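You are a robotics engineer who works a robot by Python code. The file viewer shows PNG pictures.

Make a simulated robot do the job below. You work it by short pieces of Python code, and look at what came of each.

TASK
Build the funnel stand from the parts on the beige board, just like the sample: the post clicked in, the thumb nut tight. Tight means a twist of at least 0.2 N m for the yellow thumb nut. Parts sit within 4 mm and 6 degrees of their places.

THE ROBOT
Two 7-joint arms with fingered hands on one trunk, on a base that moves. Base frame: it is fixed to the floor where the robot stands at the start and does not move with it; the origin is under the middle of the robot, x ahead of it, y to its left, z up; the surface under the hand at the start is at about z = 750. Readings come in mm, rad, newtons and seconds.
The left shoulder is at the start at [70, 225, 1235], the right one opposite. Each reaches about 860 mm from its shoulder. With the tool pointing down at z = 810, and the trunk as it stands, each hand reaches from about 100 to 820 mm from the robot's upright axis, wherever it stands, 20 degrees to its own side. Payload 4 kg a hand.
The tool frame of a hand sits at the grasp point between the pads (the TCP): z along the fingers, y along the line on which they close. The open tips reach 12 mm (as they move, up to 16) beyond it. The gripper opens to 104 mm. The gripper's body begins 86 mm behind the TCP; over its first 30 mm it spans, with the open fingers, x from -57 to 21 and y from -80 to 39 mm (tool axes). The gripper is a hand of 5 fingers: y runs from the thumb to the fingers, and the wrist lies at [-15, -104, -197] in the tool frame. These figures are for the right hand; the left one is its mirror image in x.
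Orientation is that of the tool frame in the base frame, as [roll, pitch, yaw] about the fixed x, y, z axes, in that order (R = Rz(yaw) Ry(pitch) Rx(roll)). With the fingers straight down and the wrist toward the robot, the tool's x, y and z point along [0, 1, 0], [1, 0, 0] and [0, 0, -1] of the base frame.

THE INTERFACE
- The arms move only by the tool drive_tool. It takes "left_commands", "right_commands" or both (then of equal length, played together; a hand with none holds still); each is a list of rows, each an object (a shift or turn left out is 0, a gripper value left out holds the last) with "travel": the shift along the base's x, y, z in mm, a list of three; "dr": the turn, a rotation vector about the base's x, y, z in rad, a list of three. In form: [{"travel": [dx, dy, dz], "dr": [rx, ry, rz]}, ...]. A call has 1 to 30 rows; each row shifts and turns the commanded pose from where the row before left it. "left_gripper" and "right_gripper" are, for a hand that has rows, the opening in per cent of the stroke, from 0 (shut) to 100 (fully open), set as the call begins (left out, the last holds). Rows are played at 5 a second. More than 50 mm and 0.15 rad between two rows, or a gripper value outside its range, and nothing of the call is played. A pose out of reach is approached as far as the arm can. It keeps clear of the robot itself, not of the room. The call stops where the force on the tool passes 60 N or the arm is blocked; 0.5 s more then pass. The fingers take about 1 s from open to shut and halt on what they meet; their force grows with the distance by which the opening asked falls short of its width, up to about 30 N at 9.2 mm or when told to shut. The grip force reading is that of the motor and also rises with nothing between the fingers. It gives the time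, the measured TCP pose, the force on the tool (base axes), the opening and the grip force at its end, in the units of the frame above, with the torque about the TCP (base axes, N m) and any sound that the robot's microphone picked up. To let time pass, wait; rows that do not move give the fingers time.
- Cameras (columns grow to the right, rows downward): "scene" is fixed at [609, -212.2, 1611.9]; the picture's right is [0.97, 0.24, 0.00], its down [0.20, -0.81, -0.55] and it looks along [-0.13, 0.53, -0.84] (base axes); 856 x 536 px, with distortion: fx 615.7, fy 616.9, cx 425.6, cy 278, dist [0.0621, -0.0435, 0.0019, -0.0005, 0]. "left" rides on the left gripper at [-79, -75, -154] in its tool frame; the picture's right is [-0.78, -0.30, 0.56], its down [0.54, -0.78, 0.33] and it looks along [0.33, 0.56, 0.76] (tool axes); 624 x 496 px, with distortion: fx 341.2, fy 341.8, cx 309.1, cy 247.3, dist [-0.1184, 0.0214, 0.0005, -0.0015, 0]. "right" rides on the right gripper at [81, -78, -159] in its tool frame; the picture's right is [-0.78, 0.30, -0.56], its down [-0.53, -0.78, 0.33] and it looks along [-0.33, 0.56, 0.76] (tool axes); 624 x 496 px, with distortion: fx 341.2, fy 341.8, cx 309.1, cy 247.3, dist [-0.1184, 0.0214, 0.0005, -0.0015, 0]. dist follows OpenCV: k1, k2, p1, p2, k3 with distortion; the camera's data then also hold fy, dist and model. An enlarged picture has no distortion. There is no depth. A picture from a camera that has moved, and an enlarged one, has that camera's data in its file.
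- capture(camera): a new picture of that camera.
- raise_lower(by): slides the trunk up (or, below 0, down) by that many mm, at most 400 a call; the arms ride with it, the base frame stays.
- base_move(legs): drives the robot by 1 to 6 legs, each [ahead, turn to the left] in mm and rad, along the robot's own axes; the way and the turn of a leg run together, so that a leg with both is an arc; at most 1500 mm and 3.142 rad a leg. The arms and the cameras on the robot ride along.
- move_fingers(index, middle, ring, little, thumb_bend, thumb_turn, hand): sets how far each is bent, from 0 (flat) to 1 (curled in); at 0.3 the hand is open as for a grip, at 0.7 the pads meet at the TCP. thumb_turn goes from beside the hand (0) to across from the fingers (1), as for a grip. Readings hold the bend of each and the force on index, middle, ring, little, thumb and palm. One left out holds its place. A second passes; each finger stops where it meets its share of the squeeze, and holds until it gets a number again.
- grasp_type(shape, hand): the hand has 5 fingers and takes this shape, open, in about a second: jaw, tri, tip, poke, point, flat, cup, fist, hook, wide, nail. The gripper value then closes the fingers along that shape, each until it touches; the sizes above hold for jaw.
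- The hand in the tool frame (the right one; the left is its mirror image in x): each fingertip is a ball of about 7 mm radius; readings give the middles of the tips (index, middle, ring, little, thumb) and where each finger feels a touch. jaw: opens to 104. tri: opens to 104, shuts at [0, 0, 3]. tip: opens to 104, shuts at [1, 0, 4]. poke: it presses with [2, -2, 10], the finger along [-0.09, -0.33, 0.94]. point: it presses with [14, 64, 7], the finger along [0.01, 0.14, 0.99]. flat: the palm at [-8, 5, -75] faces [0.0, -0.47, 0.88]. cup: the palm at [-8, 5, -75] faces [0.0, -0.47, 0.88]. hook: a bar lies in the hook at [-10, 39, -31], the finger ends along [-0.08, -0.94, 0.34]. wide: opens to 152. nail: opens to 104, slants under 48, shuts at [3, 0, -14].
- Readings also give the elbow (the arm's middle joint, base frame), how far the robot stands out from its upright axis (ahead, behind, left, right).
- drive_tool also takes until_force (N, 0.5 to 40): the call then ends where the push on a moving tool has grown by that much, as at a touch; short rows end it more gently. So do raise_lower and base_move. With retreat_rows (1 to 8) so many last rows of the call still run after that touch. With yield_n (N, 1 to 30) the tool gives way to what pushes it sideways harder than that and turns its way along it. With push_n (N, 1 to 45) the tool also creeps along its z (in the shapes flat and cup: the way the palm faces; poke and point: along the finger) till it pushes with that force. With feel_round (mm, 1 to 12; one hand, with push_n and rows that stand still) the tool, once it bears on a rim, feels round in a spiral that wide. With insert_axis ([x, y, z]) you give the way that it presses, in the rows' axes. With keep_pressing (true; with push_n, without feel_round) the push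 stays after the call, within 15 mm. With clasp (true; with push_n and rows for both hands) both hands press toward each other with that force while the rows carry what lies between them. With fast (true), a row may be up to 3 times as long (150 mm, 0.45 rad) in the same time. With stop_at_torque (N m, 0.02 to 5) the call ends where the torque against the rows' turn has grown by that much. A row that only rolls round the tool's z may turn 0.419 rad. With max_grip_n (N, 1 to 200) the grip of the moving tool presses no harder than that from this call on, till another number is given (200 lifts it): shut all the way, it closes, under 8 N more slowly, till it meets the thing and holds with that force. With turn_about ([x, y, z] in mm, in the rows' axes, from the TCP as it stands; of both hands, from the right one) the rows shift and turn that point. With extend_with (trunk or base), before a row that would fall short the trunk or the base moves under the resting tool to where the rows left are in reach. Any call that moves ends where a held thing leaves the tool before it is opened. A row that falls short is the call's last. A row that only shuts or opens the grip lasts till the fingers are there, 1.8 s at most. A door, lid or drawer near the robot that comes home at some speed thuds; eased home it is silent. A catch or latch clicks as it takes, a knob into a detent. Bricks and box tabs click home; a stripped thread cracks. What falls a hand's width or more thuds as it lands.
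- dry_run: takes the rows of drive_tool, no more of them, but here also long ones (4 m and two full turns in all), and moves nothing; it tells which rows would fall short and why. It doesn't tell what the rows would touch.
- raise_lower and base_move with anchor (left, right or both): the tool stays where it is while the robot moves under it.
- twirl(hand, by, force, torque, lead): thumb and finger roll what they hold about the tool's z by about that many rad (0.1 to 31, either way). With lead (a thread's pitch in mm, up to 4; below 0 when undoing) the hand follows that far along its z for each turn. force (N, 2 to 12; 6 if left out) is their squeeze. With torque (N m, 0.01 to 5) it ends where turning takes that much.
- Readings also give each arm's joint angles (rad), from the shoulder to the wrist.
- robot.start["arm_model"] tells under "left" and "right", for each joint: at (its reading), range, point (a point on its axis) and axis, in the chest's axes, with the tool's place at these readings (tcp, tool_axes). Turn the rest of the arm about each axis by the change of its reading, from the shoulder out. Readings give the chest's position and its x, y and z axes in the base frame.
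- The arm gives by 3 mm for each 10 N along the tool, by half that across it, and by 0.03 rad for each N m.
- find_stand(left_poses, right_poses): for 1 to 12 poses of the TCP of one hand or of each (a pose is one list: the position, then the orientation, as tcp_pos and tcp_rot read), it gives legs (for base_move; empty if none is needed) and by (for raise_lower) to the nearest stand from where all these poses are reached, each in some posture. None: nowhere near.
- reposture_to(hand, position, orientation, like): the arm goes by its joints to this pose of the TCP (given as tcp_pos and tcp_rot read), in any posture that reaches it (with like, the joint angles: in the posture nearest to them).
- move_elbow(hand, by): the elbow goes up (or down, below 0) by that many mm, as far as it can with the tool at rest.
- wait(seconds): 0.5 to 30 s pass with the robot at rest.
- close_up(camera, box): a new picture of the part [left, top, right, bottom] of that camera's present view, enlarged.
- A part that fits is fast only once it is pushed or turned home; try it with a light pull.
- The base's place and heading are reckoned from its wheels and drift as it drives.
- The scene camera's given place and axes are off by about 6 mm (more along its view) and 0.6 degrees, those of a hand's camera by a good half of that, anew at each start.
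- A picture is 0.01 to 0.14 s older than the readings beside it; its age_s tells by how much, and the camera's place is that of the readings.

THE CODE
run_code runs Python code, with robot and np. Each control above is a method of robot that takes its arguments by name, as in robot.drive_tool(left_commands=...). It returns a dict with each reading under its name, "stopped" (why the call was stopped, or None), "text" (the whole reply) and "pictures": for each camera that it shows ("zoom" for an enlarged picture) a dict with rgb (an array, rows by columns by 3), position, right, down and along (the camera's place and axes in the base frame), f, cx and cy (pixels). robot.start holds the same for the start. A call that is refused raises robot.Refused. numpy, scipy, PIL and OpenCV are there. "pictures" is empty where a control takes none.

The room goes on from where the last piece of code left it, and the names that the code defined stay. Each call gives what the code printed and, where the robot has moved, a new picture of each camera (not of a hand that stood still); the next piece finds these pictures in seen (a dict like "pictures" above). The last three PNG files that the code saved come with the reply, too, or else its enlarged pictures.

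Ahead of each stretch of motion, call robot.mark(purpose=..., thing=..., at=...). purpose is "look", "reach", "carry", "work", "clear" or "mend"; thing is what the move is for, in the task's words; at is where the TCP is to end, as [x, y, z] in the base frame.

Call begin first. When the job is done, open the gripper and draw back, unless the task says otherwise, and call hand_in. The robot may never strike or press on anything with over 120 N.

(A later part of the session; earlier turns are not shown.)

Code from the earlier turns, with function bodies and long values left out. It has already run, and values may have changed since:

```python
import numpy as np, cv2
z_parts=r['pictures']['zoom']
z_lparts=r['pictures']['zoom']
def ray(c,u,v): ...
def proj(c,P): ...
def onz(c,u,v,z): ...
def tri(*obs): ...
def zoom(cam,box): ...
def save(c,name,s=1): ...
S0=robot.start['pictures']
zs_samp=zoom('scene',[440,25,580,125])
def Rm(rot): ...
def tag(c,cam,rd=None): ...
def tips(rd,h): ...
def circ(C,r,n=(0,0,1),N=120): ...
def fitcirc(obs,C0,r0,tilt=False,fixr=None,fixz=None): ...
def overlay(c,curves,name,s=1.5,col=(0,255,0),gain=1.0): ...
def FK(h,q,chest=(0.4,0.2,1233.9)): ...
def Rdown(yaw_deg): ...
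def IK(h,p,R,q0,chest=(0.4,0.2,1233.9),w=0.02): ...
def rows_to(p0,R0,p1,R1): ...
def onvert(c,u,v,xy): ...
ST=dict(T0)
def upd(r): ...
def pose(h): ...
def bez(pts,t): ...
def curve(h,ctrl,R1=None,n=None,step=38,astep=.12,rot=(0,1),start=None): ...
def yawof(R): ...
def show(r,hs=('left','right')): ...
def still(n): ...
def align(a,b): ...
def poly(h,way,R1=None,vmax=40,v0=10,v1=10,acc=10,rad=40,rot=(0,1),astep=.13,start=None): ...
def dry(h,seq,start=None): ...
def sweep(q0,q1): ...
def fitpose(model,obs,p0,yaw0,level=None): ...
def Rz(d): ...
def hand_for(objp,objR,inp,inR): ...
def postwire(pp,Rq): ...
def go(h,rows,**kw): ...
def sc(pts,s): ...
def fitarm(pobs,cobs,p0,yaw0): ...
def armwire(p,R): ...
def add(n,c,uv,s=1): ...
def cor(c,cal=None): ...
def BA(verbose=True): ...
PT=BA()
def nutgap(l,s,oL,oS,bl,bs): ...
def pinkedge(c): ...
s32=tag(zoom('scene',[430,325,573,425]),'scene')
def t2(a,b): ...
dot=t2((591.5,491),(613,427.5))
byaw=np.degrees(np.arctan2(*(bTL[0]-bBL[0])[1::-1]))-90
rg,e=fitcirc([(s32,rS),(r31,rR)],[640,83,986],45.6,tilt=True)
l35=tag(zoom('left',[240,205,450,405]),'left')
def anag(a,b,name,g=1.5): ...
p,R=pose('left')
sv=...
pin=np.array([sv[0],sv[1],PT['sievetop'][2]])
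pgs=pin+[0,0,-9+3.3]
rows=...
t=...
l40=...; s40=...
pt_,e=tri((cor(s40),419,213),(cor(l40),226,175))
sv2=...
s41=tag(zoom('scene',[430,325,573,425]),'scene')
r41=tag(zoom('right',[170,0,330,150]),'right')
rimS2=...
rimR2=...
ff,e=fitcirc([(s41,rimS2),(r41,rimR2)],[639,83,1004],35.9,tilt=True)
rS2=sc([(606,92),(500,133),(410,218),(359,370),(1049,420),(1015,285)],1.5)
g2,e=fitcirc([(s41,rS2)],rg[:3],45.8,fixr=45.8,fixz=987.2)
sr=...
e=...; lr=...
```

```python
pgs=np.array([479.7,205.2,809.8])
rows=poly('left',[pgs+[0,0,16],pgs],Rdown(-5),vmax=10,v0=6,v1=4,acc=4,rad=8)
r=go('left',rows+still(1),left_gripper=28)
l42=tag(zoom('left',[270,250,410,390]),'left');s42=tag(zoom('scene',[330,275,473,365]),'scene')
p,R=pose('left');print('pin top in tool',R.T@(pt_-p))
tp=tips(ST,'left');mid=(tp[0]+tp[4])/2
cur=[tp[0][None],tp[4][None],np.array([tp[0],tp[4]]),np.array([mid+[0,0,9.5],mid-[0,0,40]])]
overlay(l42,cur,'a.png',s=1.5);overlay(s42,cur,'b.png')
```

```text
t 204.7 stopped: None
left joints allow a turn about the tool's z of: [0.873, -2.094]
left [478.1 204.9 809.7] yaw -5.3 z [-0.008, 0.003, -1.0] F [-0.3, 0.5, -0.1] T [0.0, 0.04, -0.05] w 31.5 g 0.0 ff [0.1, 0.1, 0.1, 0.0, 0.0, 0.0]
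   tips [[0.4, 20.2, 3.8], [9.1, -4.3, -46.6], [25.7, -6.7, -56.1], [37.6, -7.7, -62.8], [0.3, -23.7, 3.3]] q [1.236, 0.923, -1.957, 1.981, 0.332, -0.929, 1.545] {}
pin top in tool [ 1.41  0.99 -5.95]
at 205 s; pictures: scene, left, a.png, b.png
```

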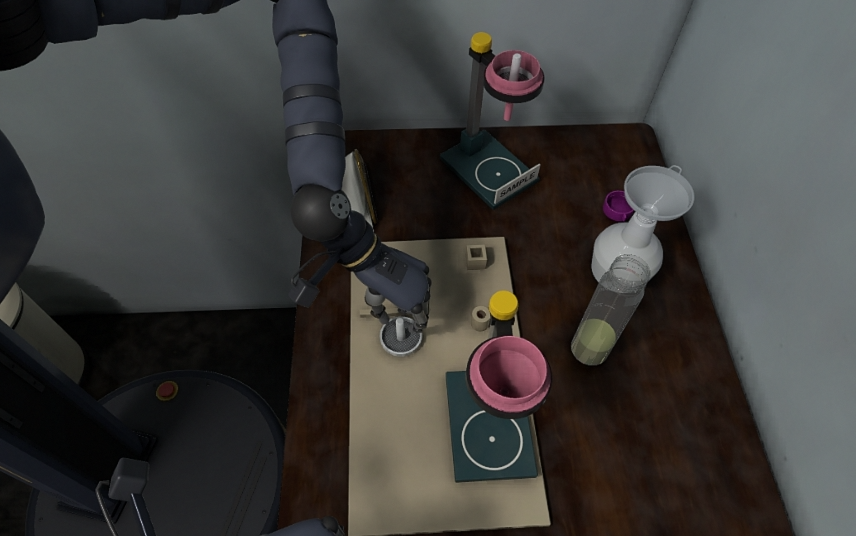

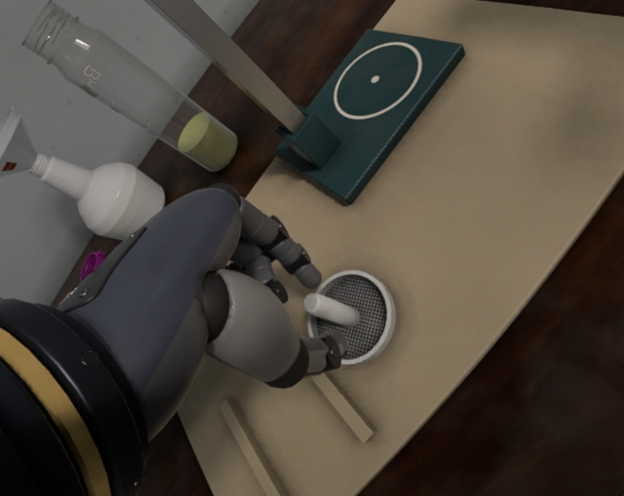

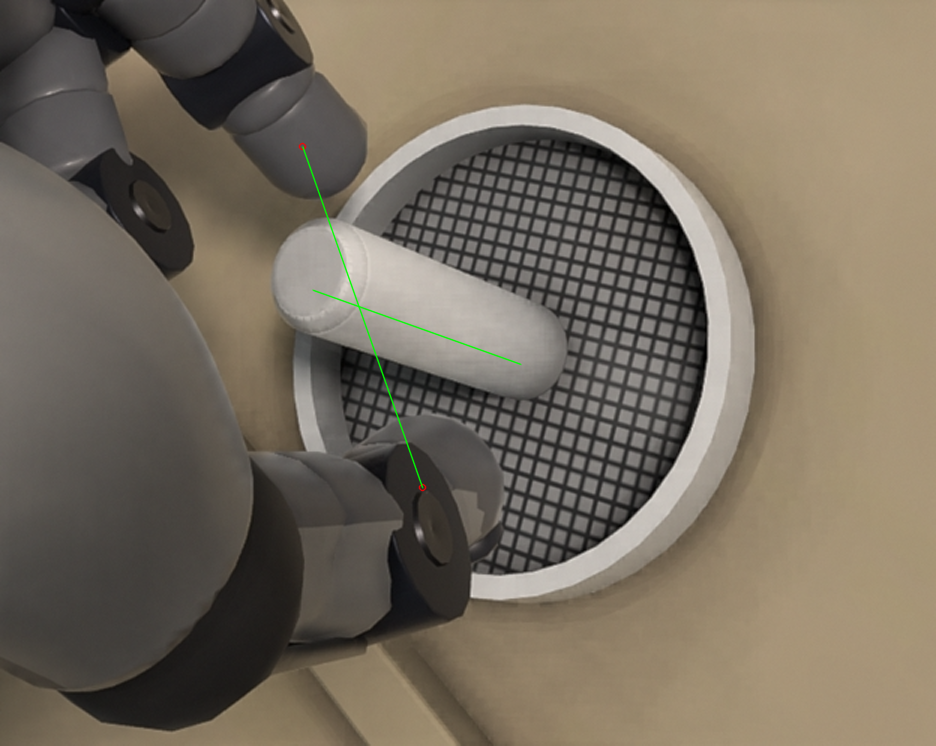

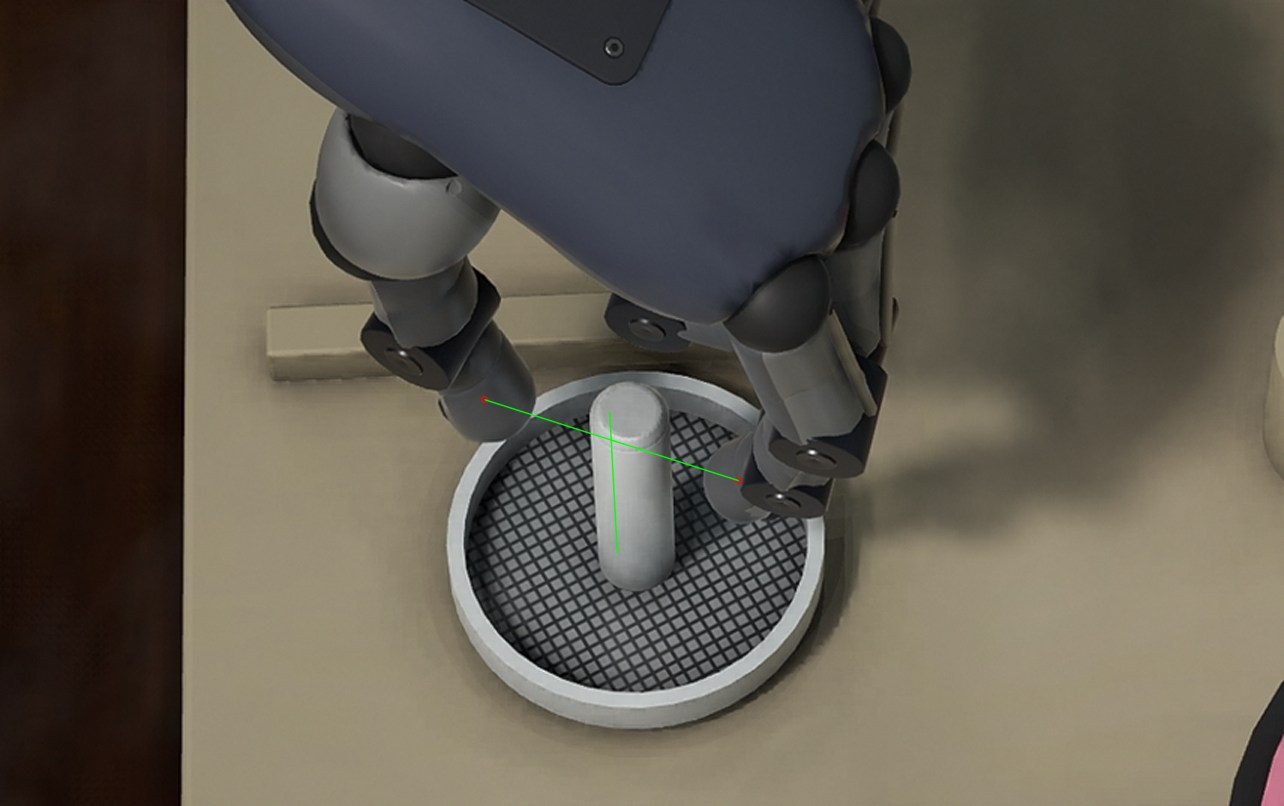

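```python
r=show(robot.drive_tool(left_commands=[{'travel':[1.2,0.7,0]}]+still(7),left_gripper=0,max_grip_n=8),['left'])
l43=tag(zoom('left',[270,250,410,390]),'left');s43=tag(zoom('scene',[330,275,473,365]),'scene')
```

```text
t 206.8 stopped: None
left joints allow a turn about the tool's z of: [0.873, -2.094]
left [478.7 207.5 809.4] yaw -5.3 z [-0.008, 0.003, -1.0] F [-0.2, 0.0, 0.2] T [-0.01, 0.02, 0.02] w 8.6 g 7.7 ff [7.1, 0.0, 0.0, 0.0, 7.3, 0.0]
   tips [[-2.0, 8.9, 3.3], [8.7, -2.7, -55.0], [24.5, -6.6, -63.4], [35.7, -7.1, -68.0], [-0.4, -13.6, 2.4]] q [1.236, 0.925, -1.957, 1.979, 0.333, -0.925, 1.541] {'left_mean force': [-0.2, -0.11, 0.18], 'left_touch': [[-0.6, 4.4, 3.3], None, None, None, [-0.9, -8.3, 3.4]]}
at 207 s; pictures: scene, left, 257_zoom.png, 258_zoom.png
```

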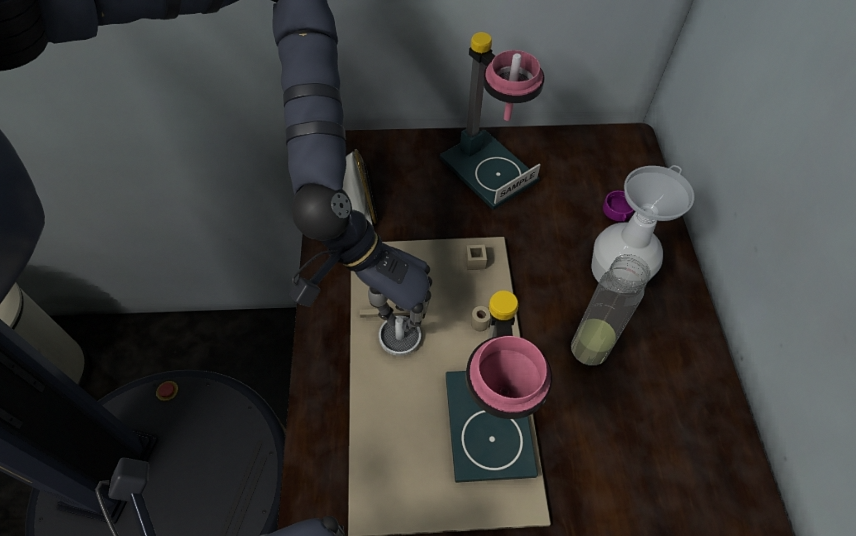

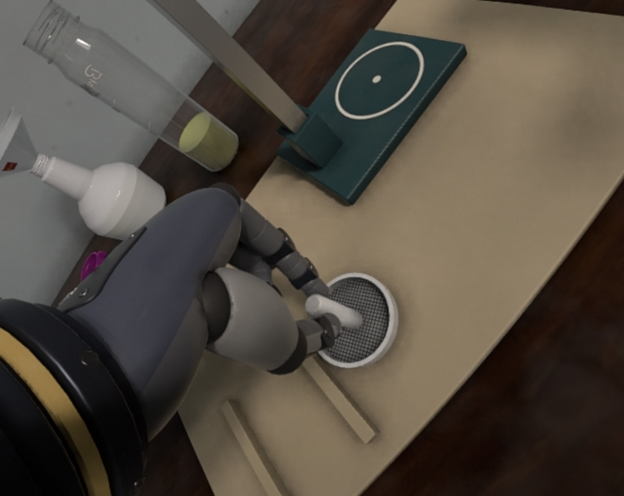

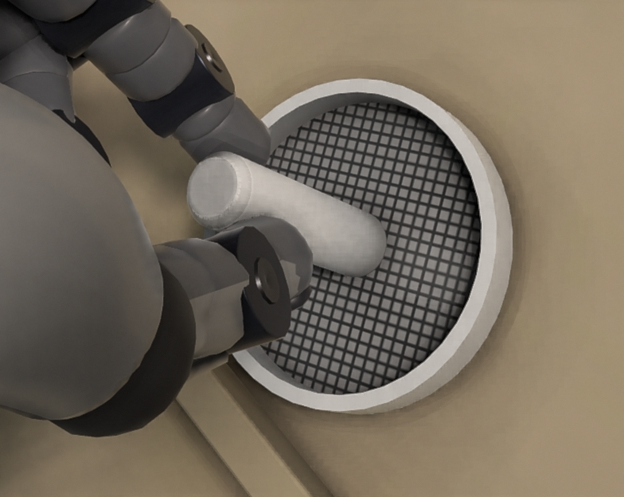

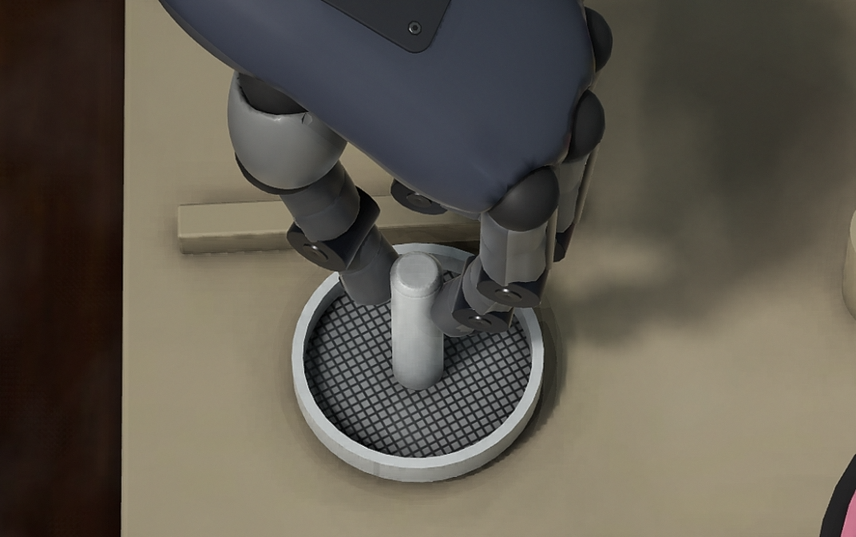

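```python
p,R=pose('left')
hov=np.array([641.0,83.6,1067])
rows=poly('left',[[p[0],p[1],900],[510,183,1090],[hov[0],hov[1],1095],hov],Rdown(-5),vmax=36,v0=6,v1=5,acc=7,rad=[40,70,24])
B=poly.P-[2,0,50];print(np.c_[B,np.linalg.norm(B[:,:2]-[617,158],axis=1)-47,np.linalg.norm(B[:,:2]-[639,83],axis=1)-77])
robot.mark(purpose='carry',thing='sieve',at=[641,83.6,1017])
r=go('left',rows+still(1))
T44=dict(ST)
l44=tag(zoom('left',[270,240,460,410]),'left');s44=tag(zoom('scene',[440,315,590,425]),'scene');r44=tag(zoom('right',[190,0,340,120]),'right')
save(l44,'a.png',1.5);save(s44,'b.png',1.5);save(r44,'c.png',1.5)
```

```text
[[ 476.7   207.5   759.4   101.78  127.55]
 [ 476.7   207.5   768.67  101.78  127.55]
 [ 476.7   207.5   784.26  101.78  127.55]
 [ 476.7   207.5   806.17  101.78  127.55]
 [ 477.3   207.03  834.38  101.05  126.79]
 [ 480.12  204.83  867.76   97.67  123.21]
 [ 485.16  200.88  901.36   91.64  116.81]
 [ 490.68  196.56  934.85   85.08  109.8 ]
 [ 496.19  192.24  968.33   78.56  102.8 ]
 [ 504.74  185.63 1000.66   68.61   91.99]
 [ 522.24  172.25 1026.44   48.83   69.97]
 [ 547.1   153.34 1039.74   23.06   38.73]
 [ 574.21  132.76 1042.53    2.68    4.69]
 [ 600.07  113.14 1043.51    0.95  -27.77]
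 [ 621.06   97.21 1044.29   13.92  -54.11]
 [ 635.38   86.34 1037.18   26.98  -72.08]
 [ 638.89   83.68 1024.4    30.48  -76.31]
 [ 639.     83.6  1017.     30.58  -76.4 ]]
t 210.6 stopped: None
left joints allow a turn about the tool's z of: [1.92, -1.92]
left [ 641.4   83.  1066.5] yaw -5.0 z [0.003, -0.007, -1.0] F [0.5, 0.3, 0.0] T [0.02, -0.02, 0.01] w 7.8 g 7.7 ff [7.0, 0.0, 0.1, 0.0, 6.9, 0.1]
   tips [[-2.2, 10.4, 3.0], [9.3, -1.7, -58.6], [25.0, -3.9, -65.8], [36.5, -5.4, -69.7], [-1.3, -13.1, 3.3]] q [1.738, 0.499, -1.726, 1.564, 1.148, -1.152, 1.108] {'left_touch': [[-1.1, 5.1, 3.5], None, None, None, [-1.7, -8.2, 3.1]]}
at 211 s; pictures: scene, left, a.png, b.png, c.png
```

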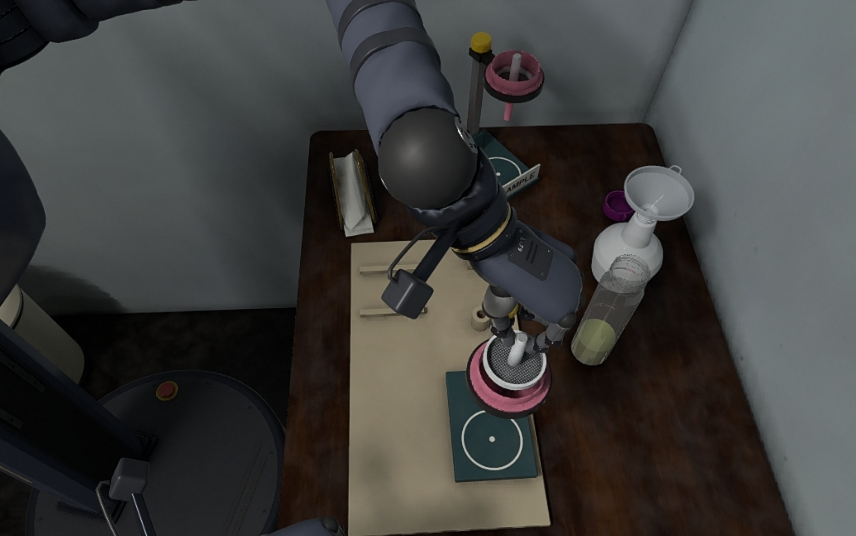

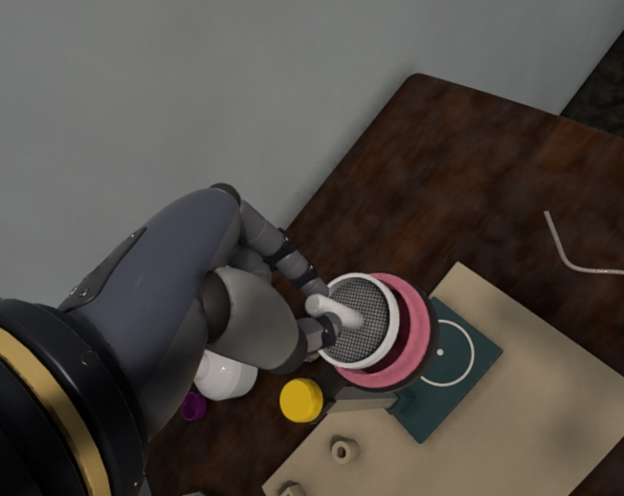

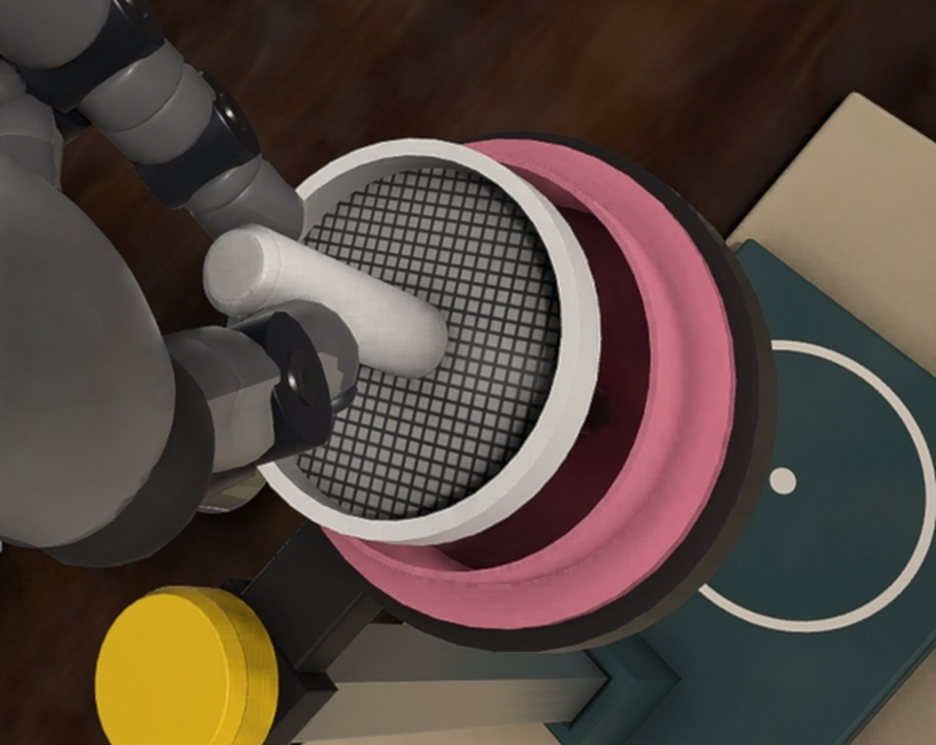

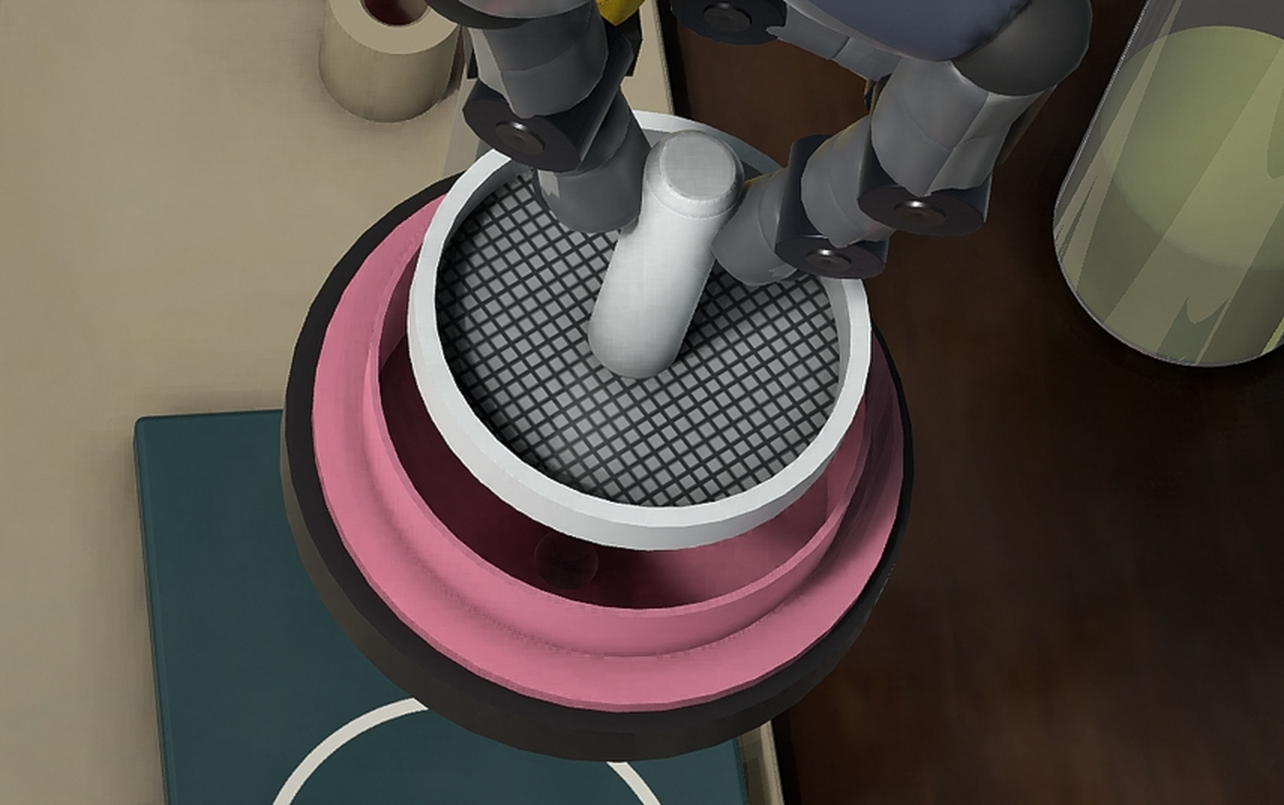

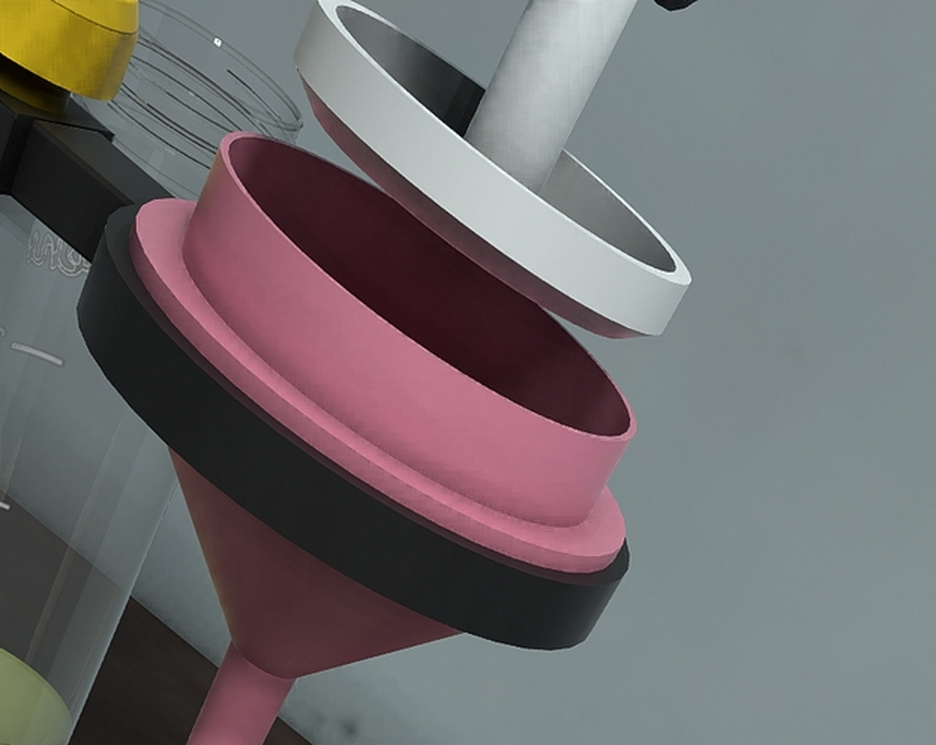

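```python
vS=sc([(408,310),(430,222),(490,153),(660,113),(871,330),(848,425),(770,505),(660,527),(540,492),(445,405)],1.5)
vR=sc([(321,3),(345,38),(420,115),(520,195),(610,255),(670,282),(691,279),(670,245),(620,198),(565,149)],1.5)
vs,e=fitcirc([(s44,vS),(r44,vR)],[639,83,1029],31.4,tilt=True);print('sieve rim',vs,np.degrees(vs[4:]),e)
print('sieve - funnel',vs[:3]-ff[:3])
pt2=tri((cor(s44),*sc([(697,166)],1.5)[0]),(cor(l44),*sc([(233,270)],1.5)[0]));print('pin top',pt2)
```

```text
sieve rim [ 638.88   81.68 1029.71   31.63    0.02    0.  ] [0.86 0.17] [ 0.9  0.2 -0.1  0.2  0.2  0.1  0.6  0.1 -0.5 -0.1  0.1 -1.3  0.3  0.5  0.  -1.2 -0.1  1.  -0.9  0. ]
sieve - funnel [-0.24 -0.77 22.86]
pin top (array([ 640.32,   83.47, 1070.47]), [0.5, 0.5])
at 211 s; pictures: none, as the robot has not moved
```

```python
rows=[{'travel':[0.7,0,-5]}]+[{'travel':[0,0,-5]}]*7+[{'travel':[0,0,-3]}]*6
r=show(robot.drive_tool(left_commands=rows,until_force=2.5),['left'])
l45=tag(zoom('left',[270,240,460,410]),'left');s45=tag(zoom('scene',[440,315,590,425]),'scene');r45=tag(zoom('right',[190,0,340,120]),'right')
save(l45,'a.png',1.5);save(s45,'b.png',1.5);save(r45,'c.png',1.5)
```

```text
t 213.8 stopped: stopped in row 13 (left hand): the force on the tool changed by as much as was asked; the commanded pose now lies on the row's line, as far along as the tool got
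left joints allow a turn about the tool's z of: [1.92, -1.92]
stopped in row 13 (left hand): the force on the tool changed by as much as was asked; the commanded pose now lies on the row's line, as far along as the tool got
left [ 642.    81.5 1018.8] yaw -5.0 z [0.003, -0.007, -1.0] F [-1.5, 0.9, 1.0] T [-0.03, 0.05, -0.03] w 8.7 g 8.1 ff [7.4, 0.0, 0.0, 0.1, 8.3, 0.0]
   tips [[-1.0, 10.3, 4.5], [9.3, -1.7, -58.6], [25.0, -3.9, -65.8], [36.5, -5.4, -69.7], [-2.0, -12.9, 3.8]] q [1.665, 0.49, -1.77, 1.557, 1.065, -1.087, 1.157] {'left_touch': [[-1.1, 5.2, 4.5], None, None, None, [-1.8, -8.3, 3.2]]}
at 214 s; pictures: scene, left, a.png, b.png, c.png
```

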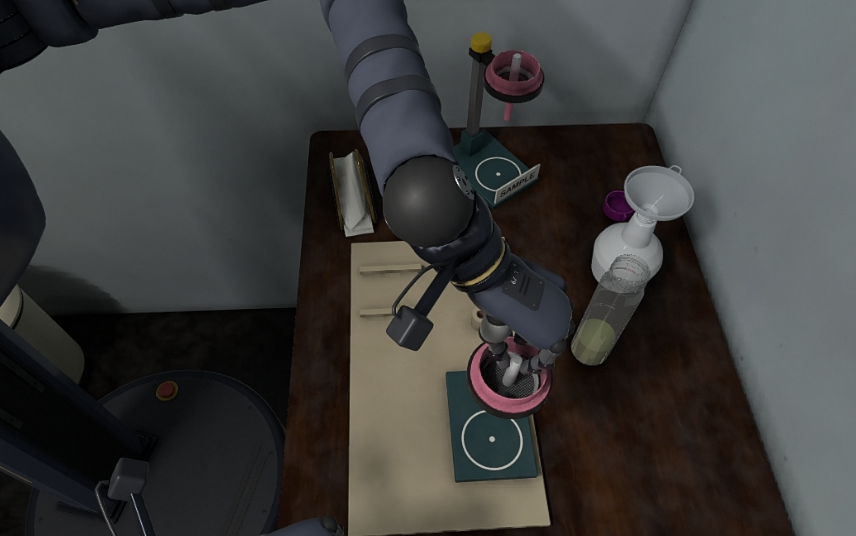

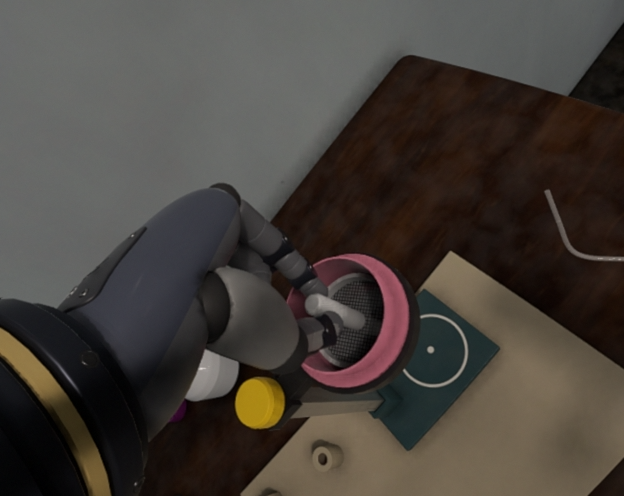

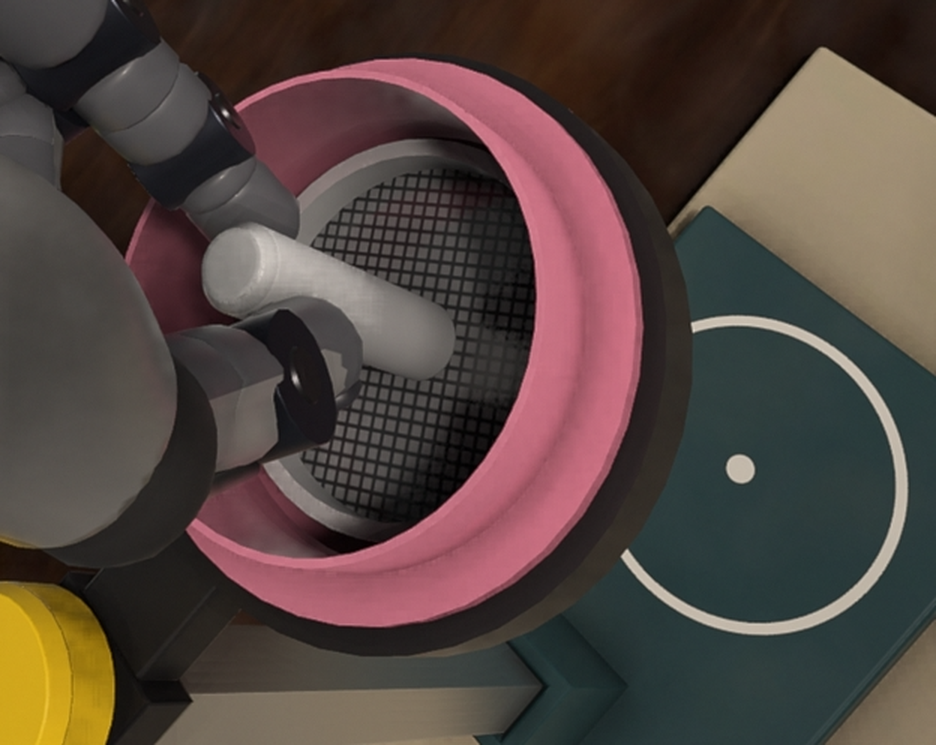

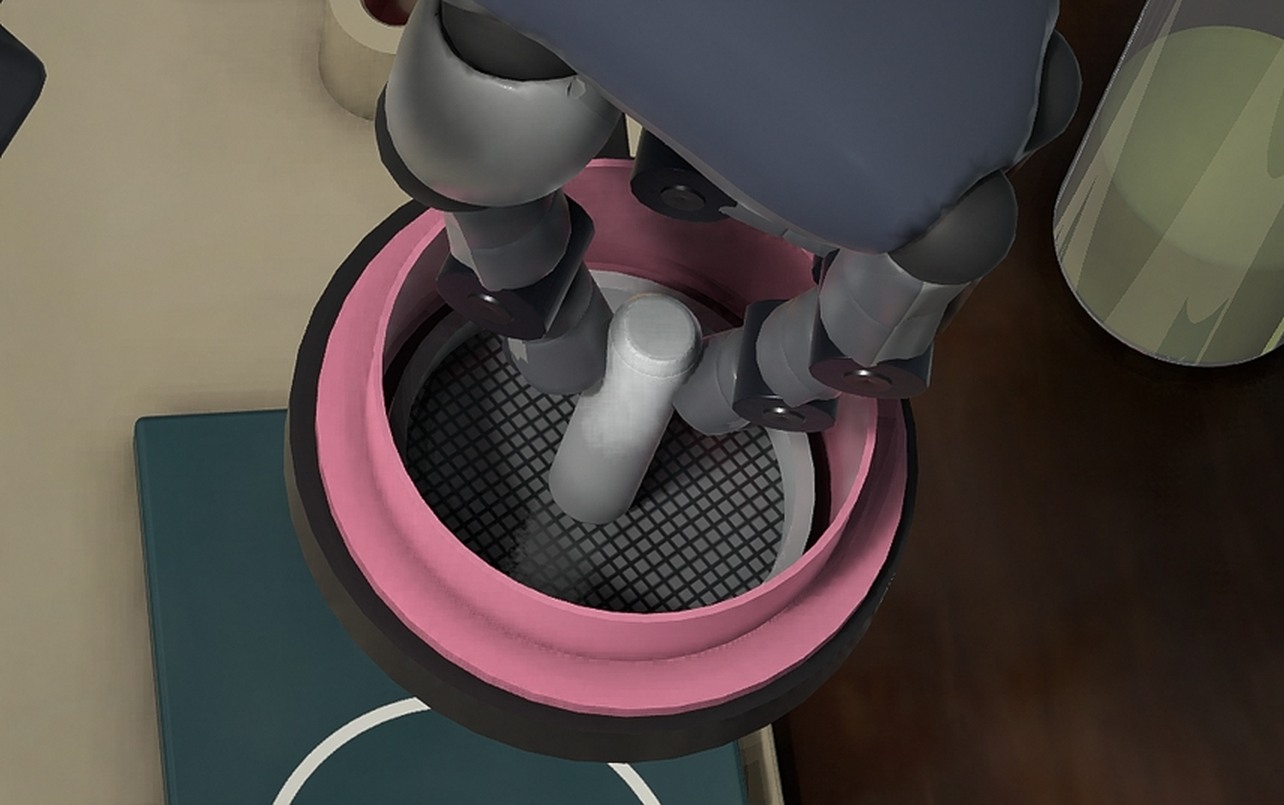

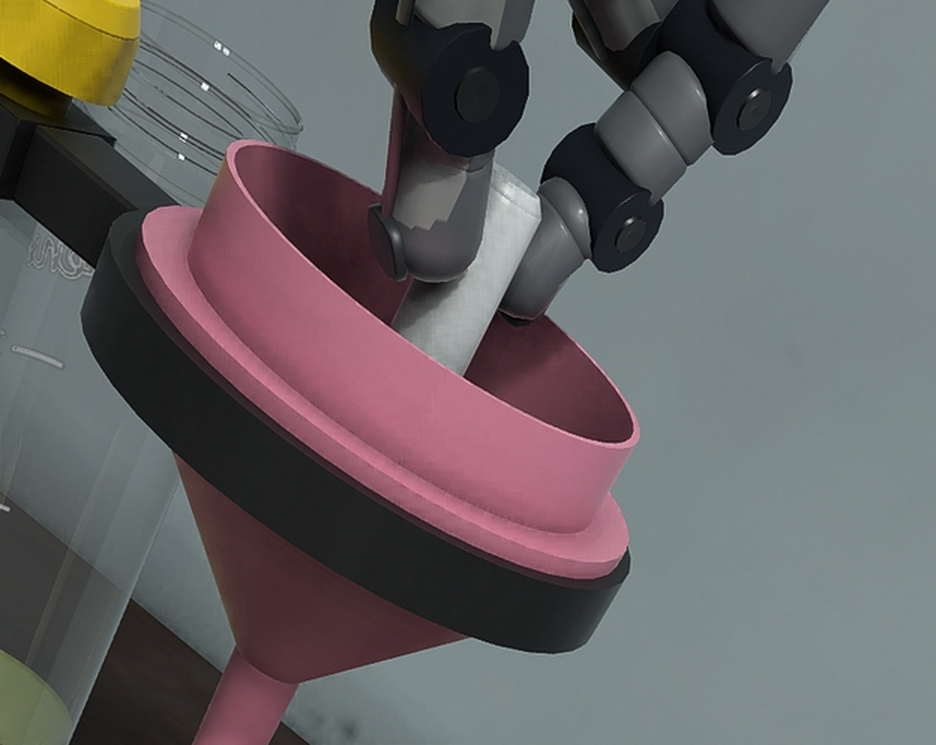

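```python
robot.mark(purpose='clear',thing='sieve',at=[450,330,1100])
r=show(robot.drive_tool(left_commands=still(1)+[{'travel':[0,0,2]},{'travel':[0,0,4]}],left_gripper=40),['left'])
l46=tag(zoom('left',[270,240,460,410]),'left');s46=tag(zoom('scene',[440,315,590,425]),'scene');r46=tag(zoom('right',[190,0,340,120]),'right')
vert=[np.array([ff[:3]+[0,0,18.2],ff[:3]-[0,0,36]]),circ(ff[:3],35.9),circ(ff[:3]-[0,0,25.5],31.4)]
overlay(l46,vert,'a.png');overlay(s46,vert,'b.png');overlay(r46,vert[:2],'c.png')
```

```text
t 215.7 stopped: None
left joints allow a turn about the tool's z of: [1.92, -1.92]
left [ 641.6   81.9 1024.2] yaw -5.0 z [0.004, -0.007, -1.0] F [0.2, -0.1, -0.1] T [0.01, -0.03, -0.04] w 42.0 g 0.1 ff [0.0, 0.0, 0.0, 0.1, 0.0, 0.0]
   tips [[-0.5, 27.8, 4.3], [8.7, -4.7, -47.3], [25.1, -7.1, -56.6], [36.0, -8.0, -61.7], [-0.8, -28.8, 3.2]] q [1.674, 0.494, -1.763, 1.562, 1.072, -1.096, 1.155] {}
at 216 s; pictures: scene, left, a.png, b.png, c.png
```

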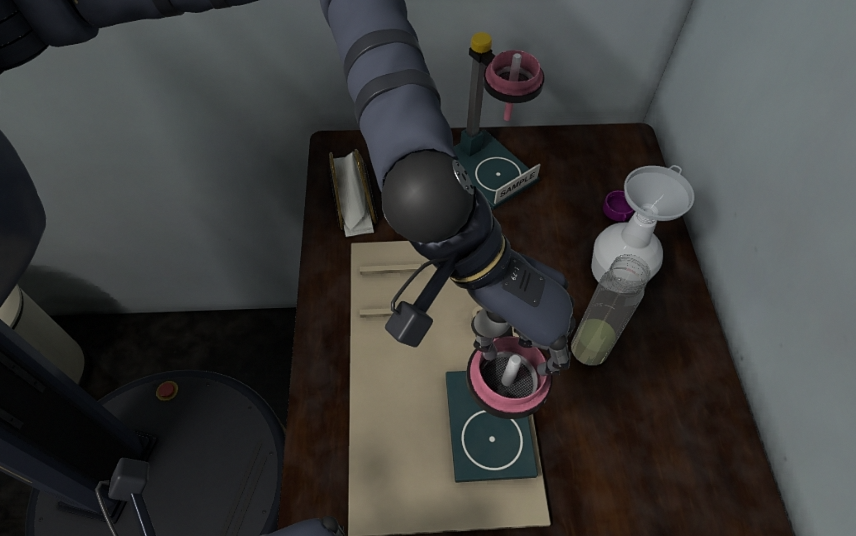

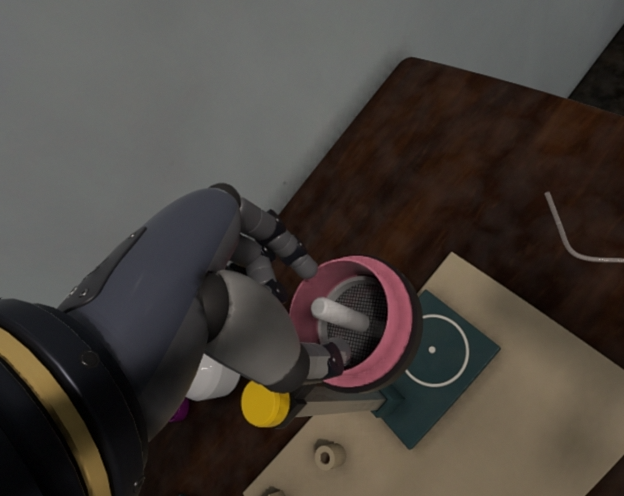

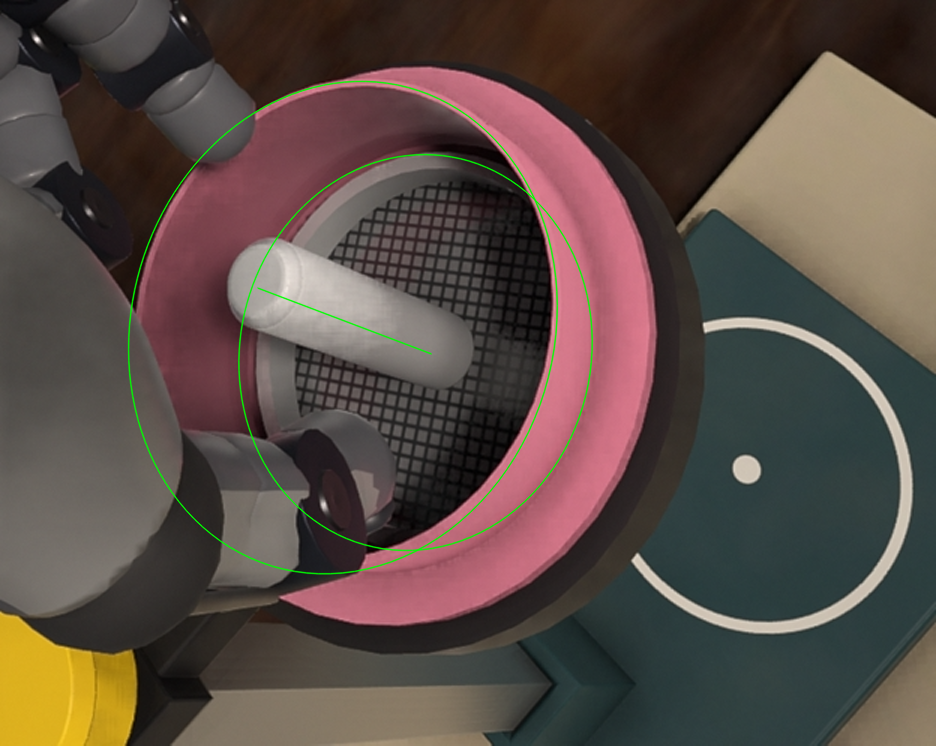

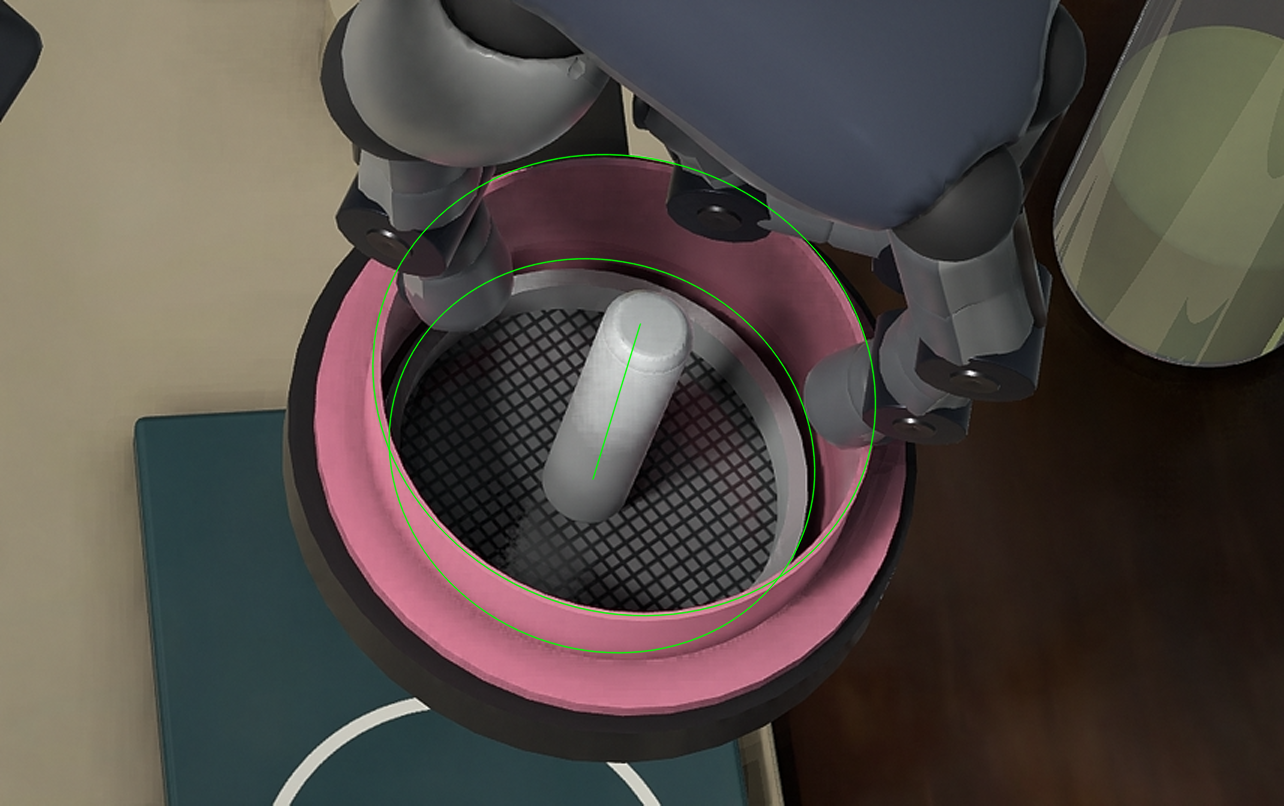

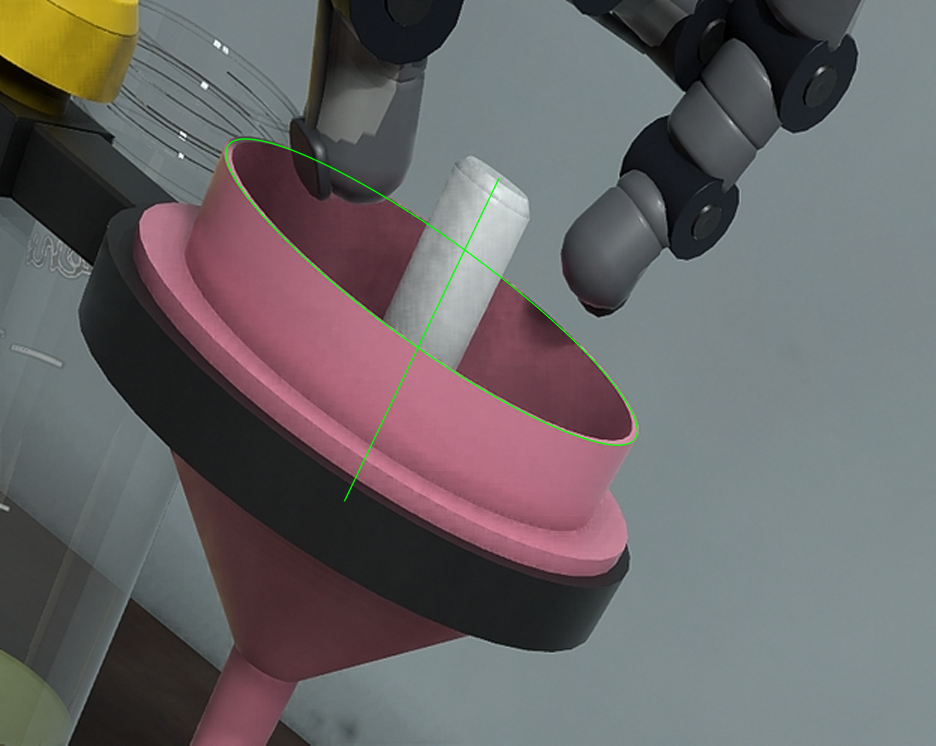

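```python
p,R=pose('left')
rows=poly('left',[[p[0],p[1],1090],[470,270,1110]],vmax=38,v0=10,v1=8,acc=8,rad=40)
robot.mark(purpose='clear',thing='funnel stand',at=[470,270,1110])
r=go('left',rows,left_gripper=100)
show(robot.grasp_type(shape='jaw',hand='right'),['right'])
fin=tag(robot.capture(camera='scene')['pictures']['scene'],'scene')
s47=tag(zoom('scene',[420,280,590,490]),'scene');s47b=tag(zoom('scene',[420,20,580,220]),'scene');r47=tag(zoom('right',[50,0,340,280]),'right')
anag(S0['scene'],fin,'a.png',1.6);save(np.hstack([s47['rgb'][:,200:640],s47b['rgb'][:,200:640]]),'b.png',1.5);save(r47,'c.png',1.5)
```

```text
t 218.4 stopped: None
left joints allow a turn about the tool's z of: [3.665, -2.443]
left [ 469.   270.7 1112. ] yaw -5.0 z [0.004, -0.007, -1.0] F [-0.3, -0.4, 0.5] T [-0.01, -0.02, -0.04] w 97.8 g 0.1 ff [0.0, 0.0, 0.0, 0.0, 0.1, 0.0]
   tips [[0.4, 57.3, 1.9], [8.7, -4.7, -47.3], [25.1, -7.1, -56.6], [36.0, -8.0, -61.7], [0.1, -59.9, 3.0]] q [1.899, 1.297, -1.667, 2.251, 1.272, -1.267, 0.927] {}
t 219.3 stopped: None

right [ 508.7 -119.6  956.2] yaw 29.0 z [0.245, 0.242, -0.939] F [0.2, -0.6, 0.6] T [-0.03, -0.03, 0.02] w 96.4 g 0.1 ff [0.1, 0.1, 0.1, 0.0, 0.0, 0.1]
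   tips [[5.7, 56.3, 4.8], [-11.0, 55.6, 3.7], [-27.9, 53.9, 1.0], [-43.1, 48.4, -15.5], [1.1, -56.2, 3.4]] q [0.639, 0.941, -0.934, 2.155, -2.567, 0.806, -2.449] {}
at 220 s; pictures: scene, right, left, a.png, b.png, c.png
```

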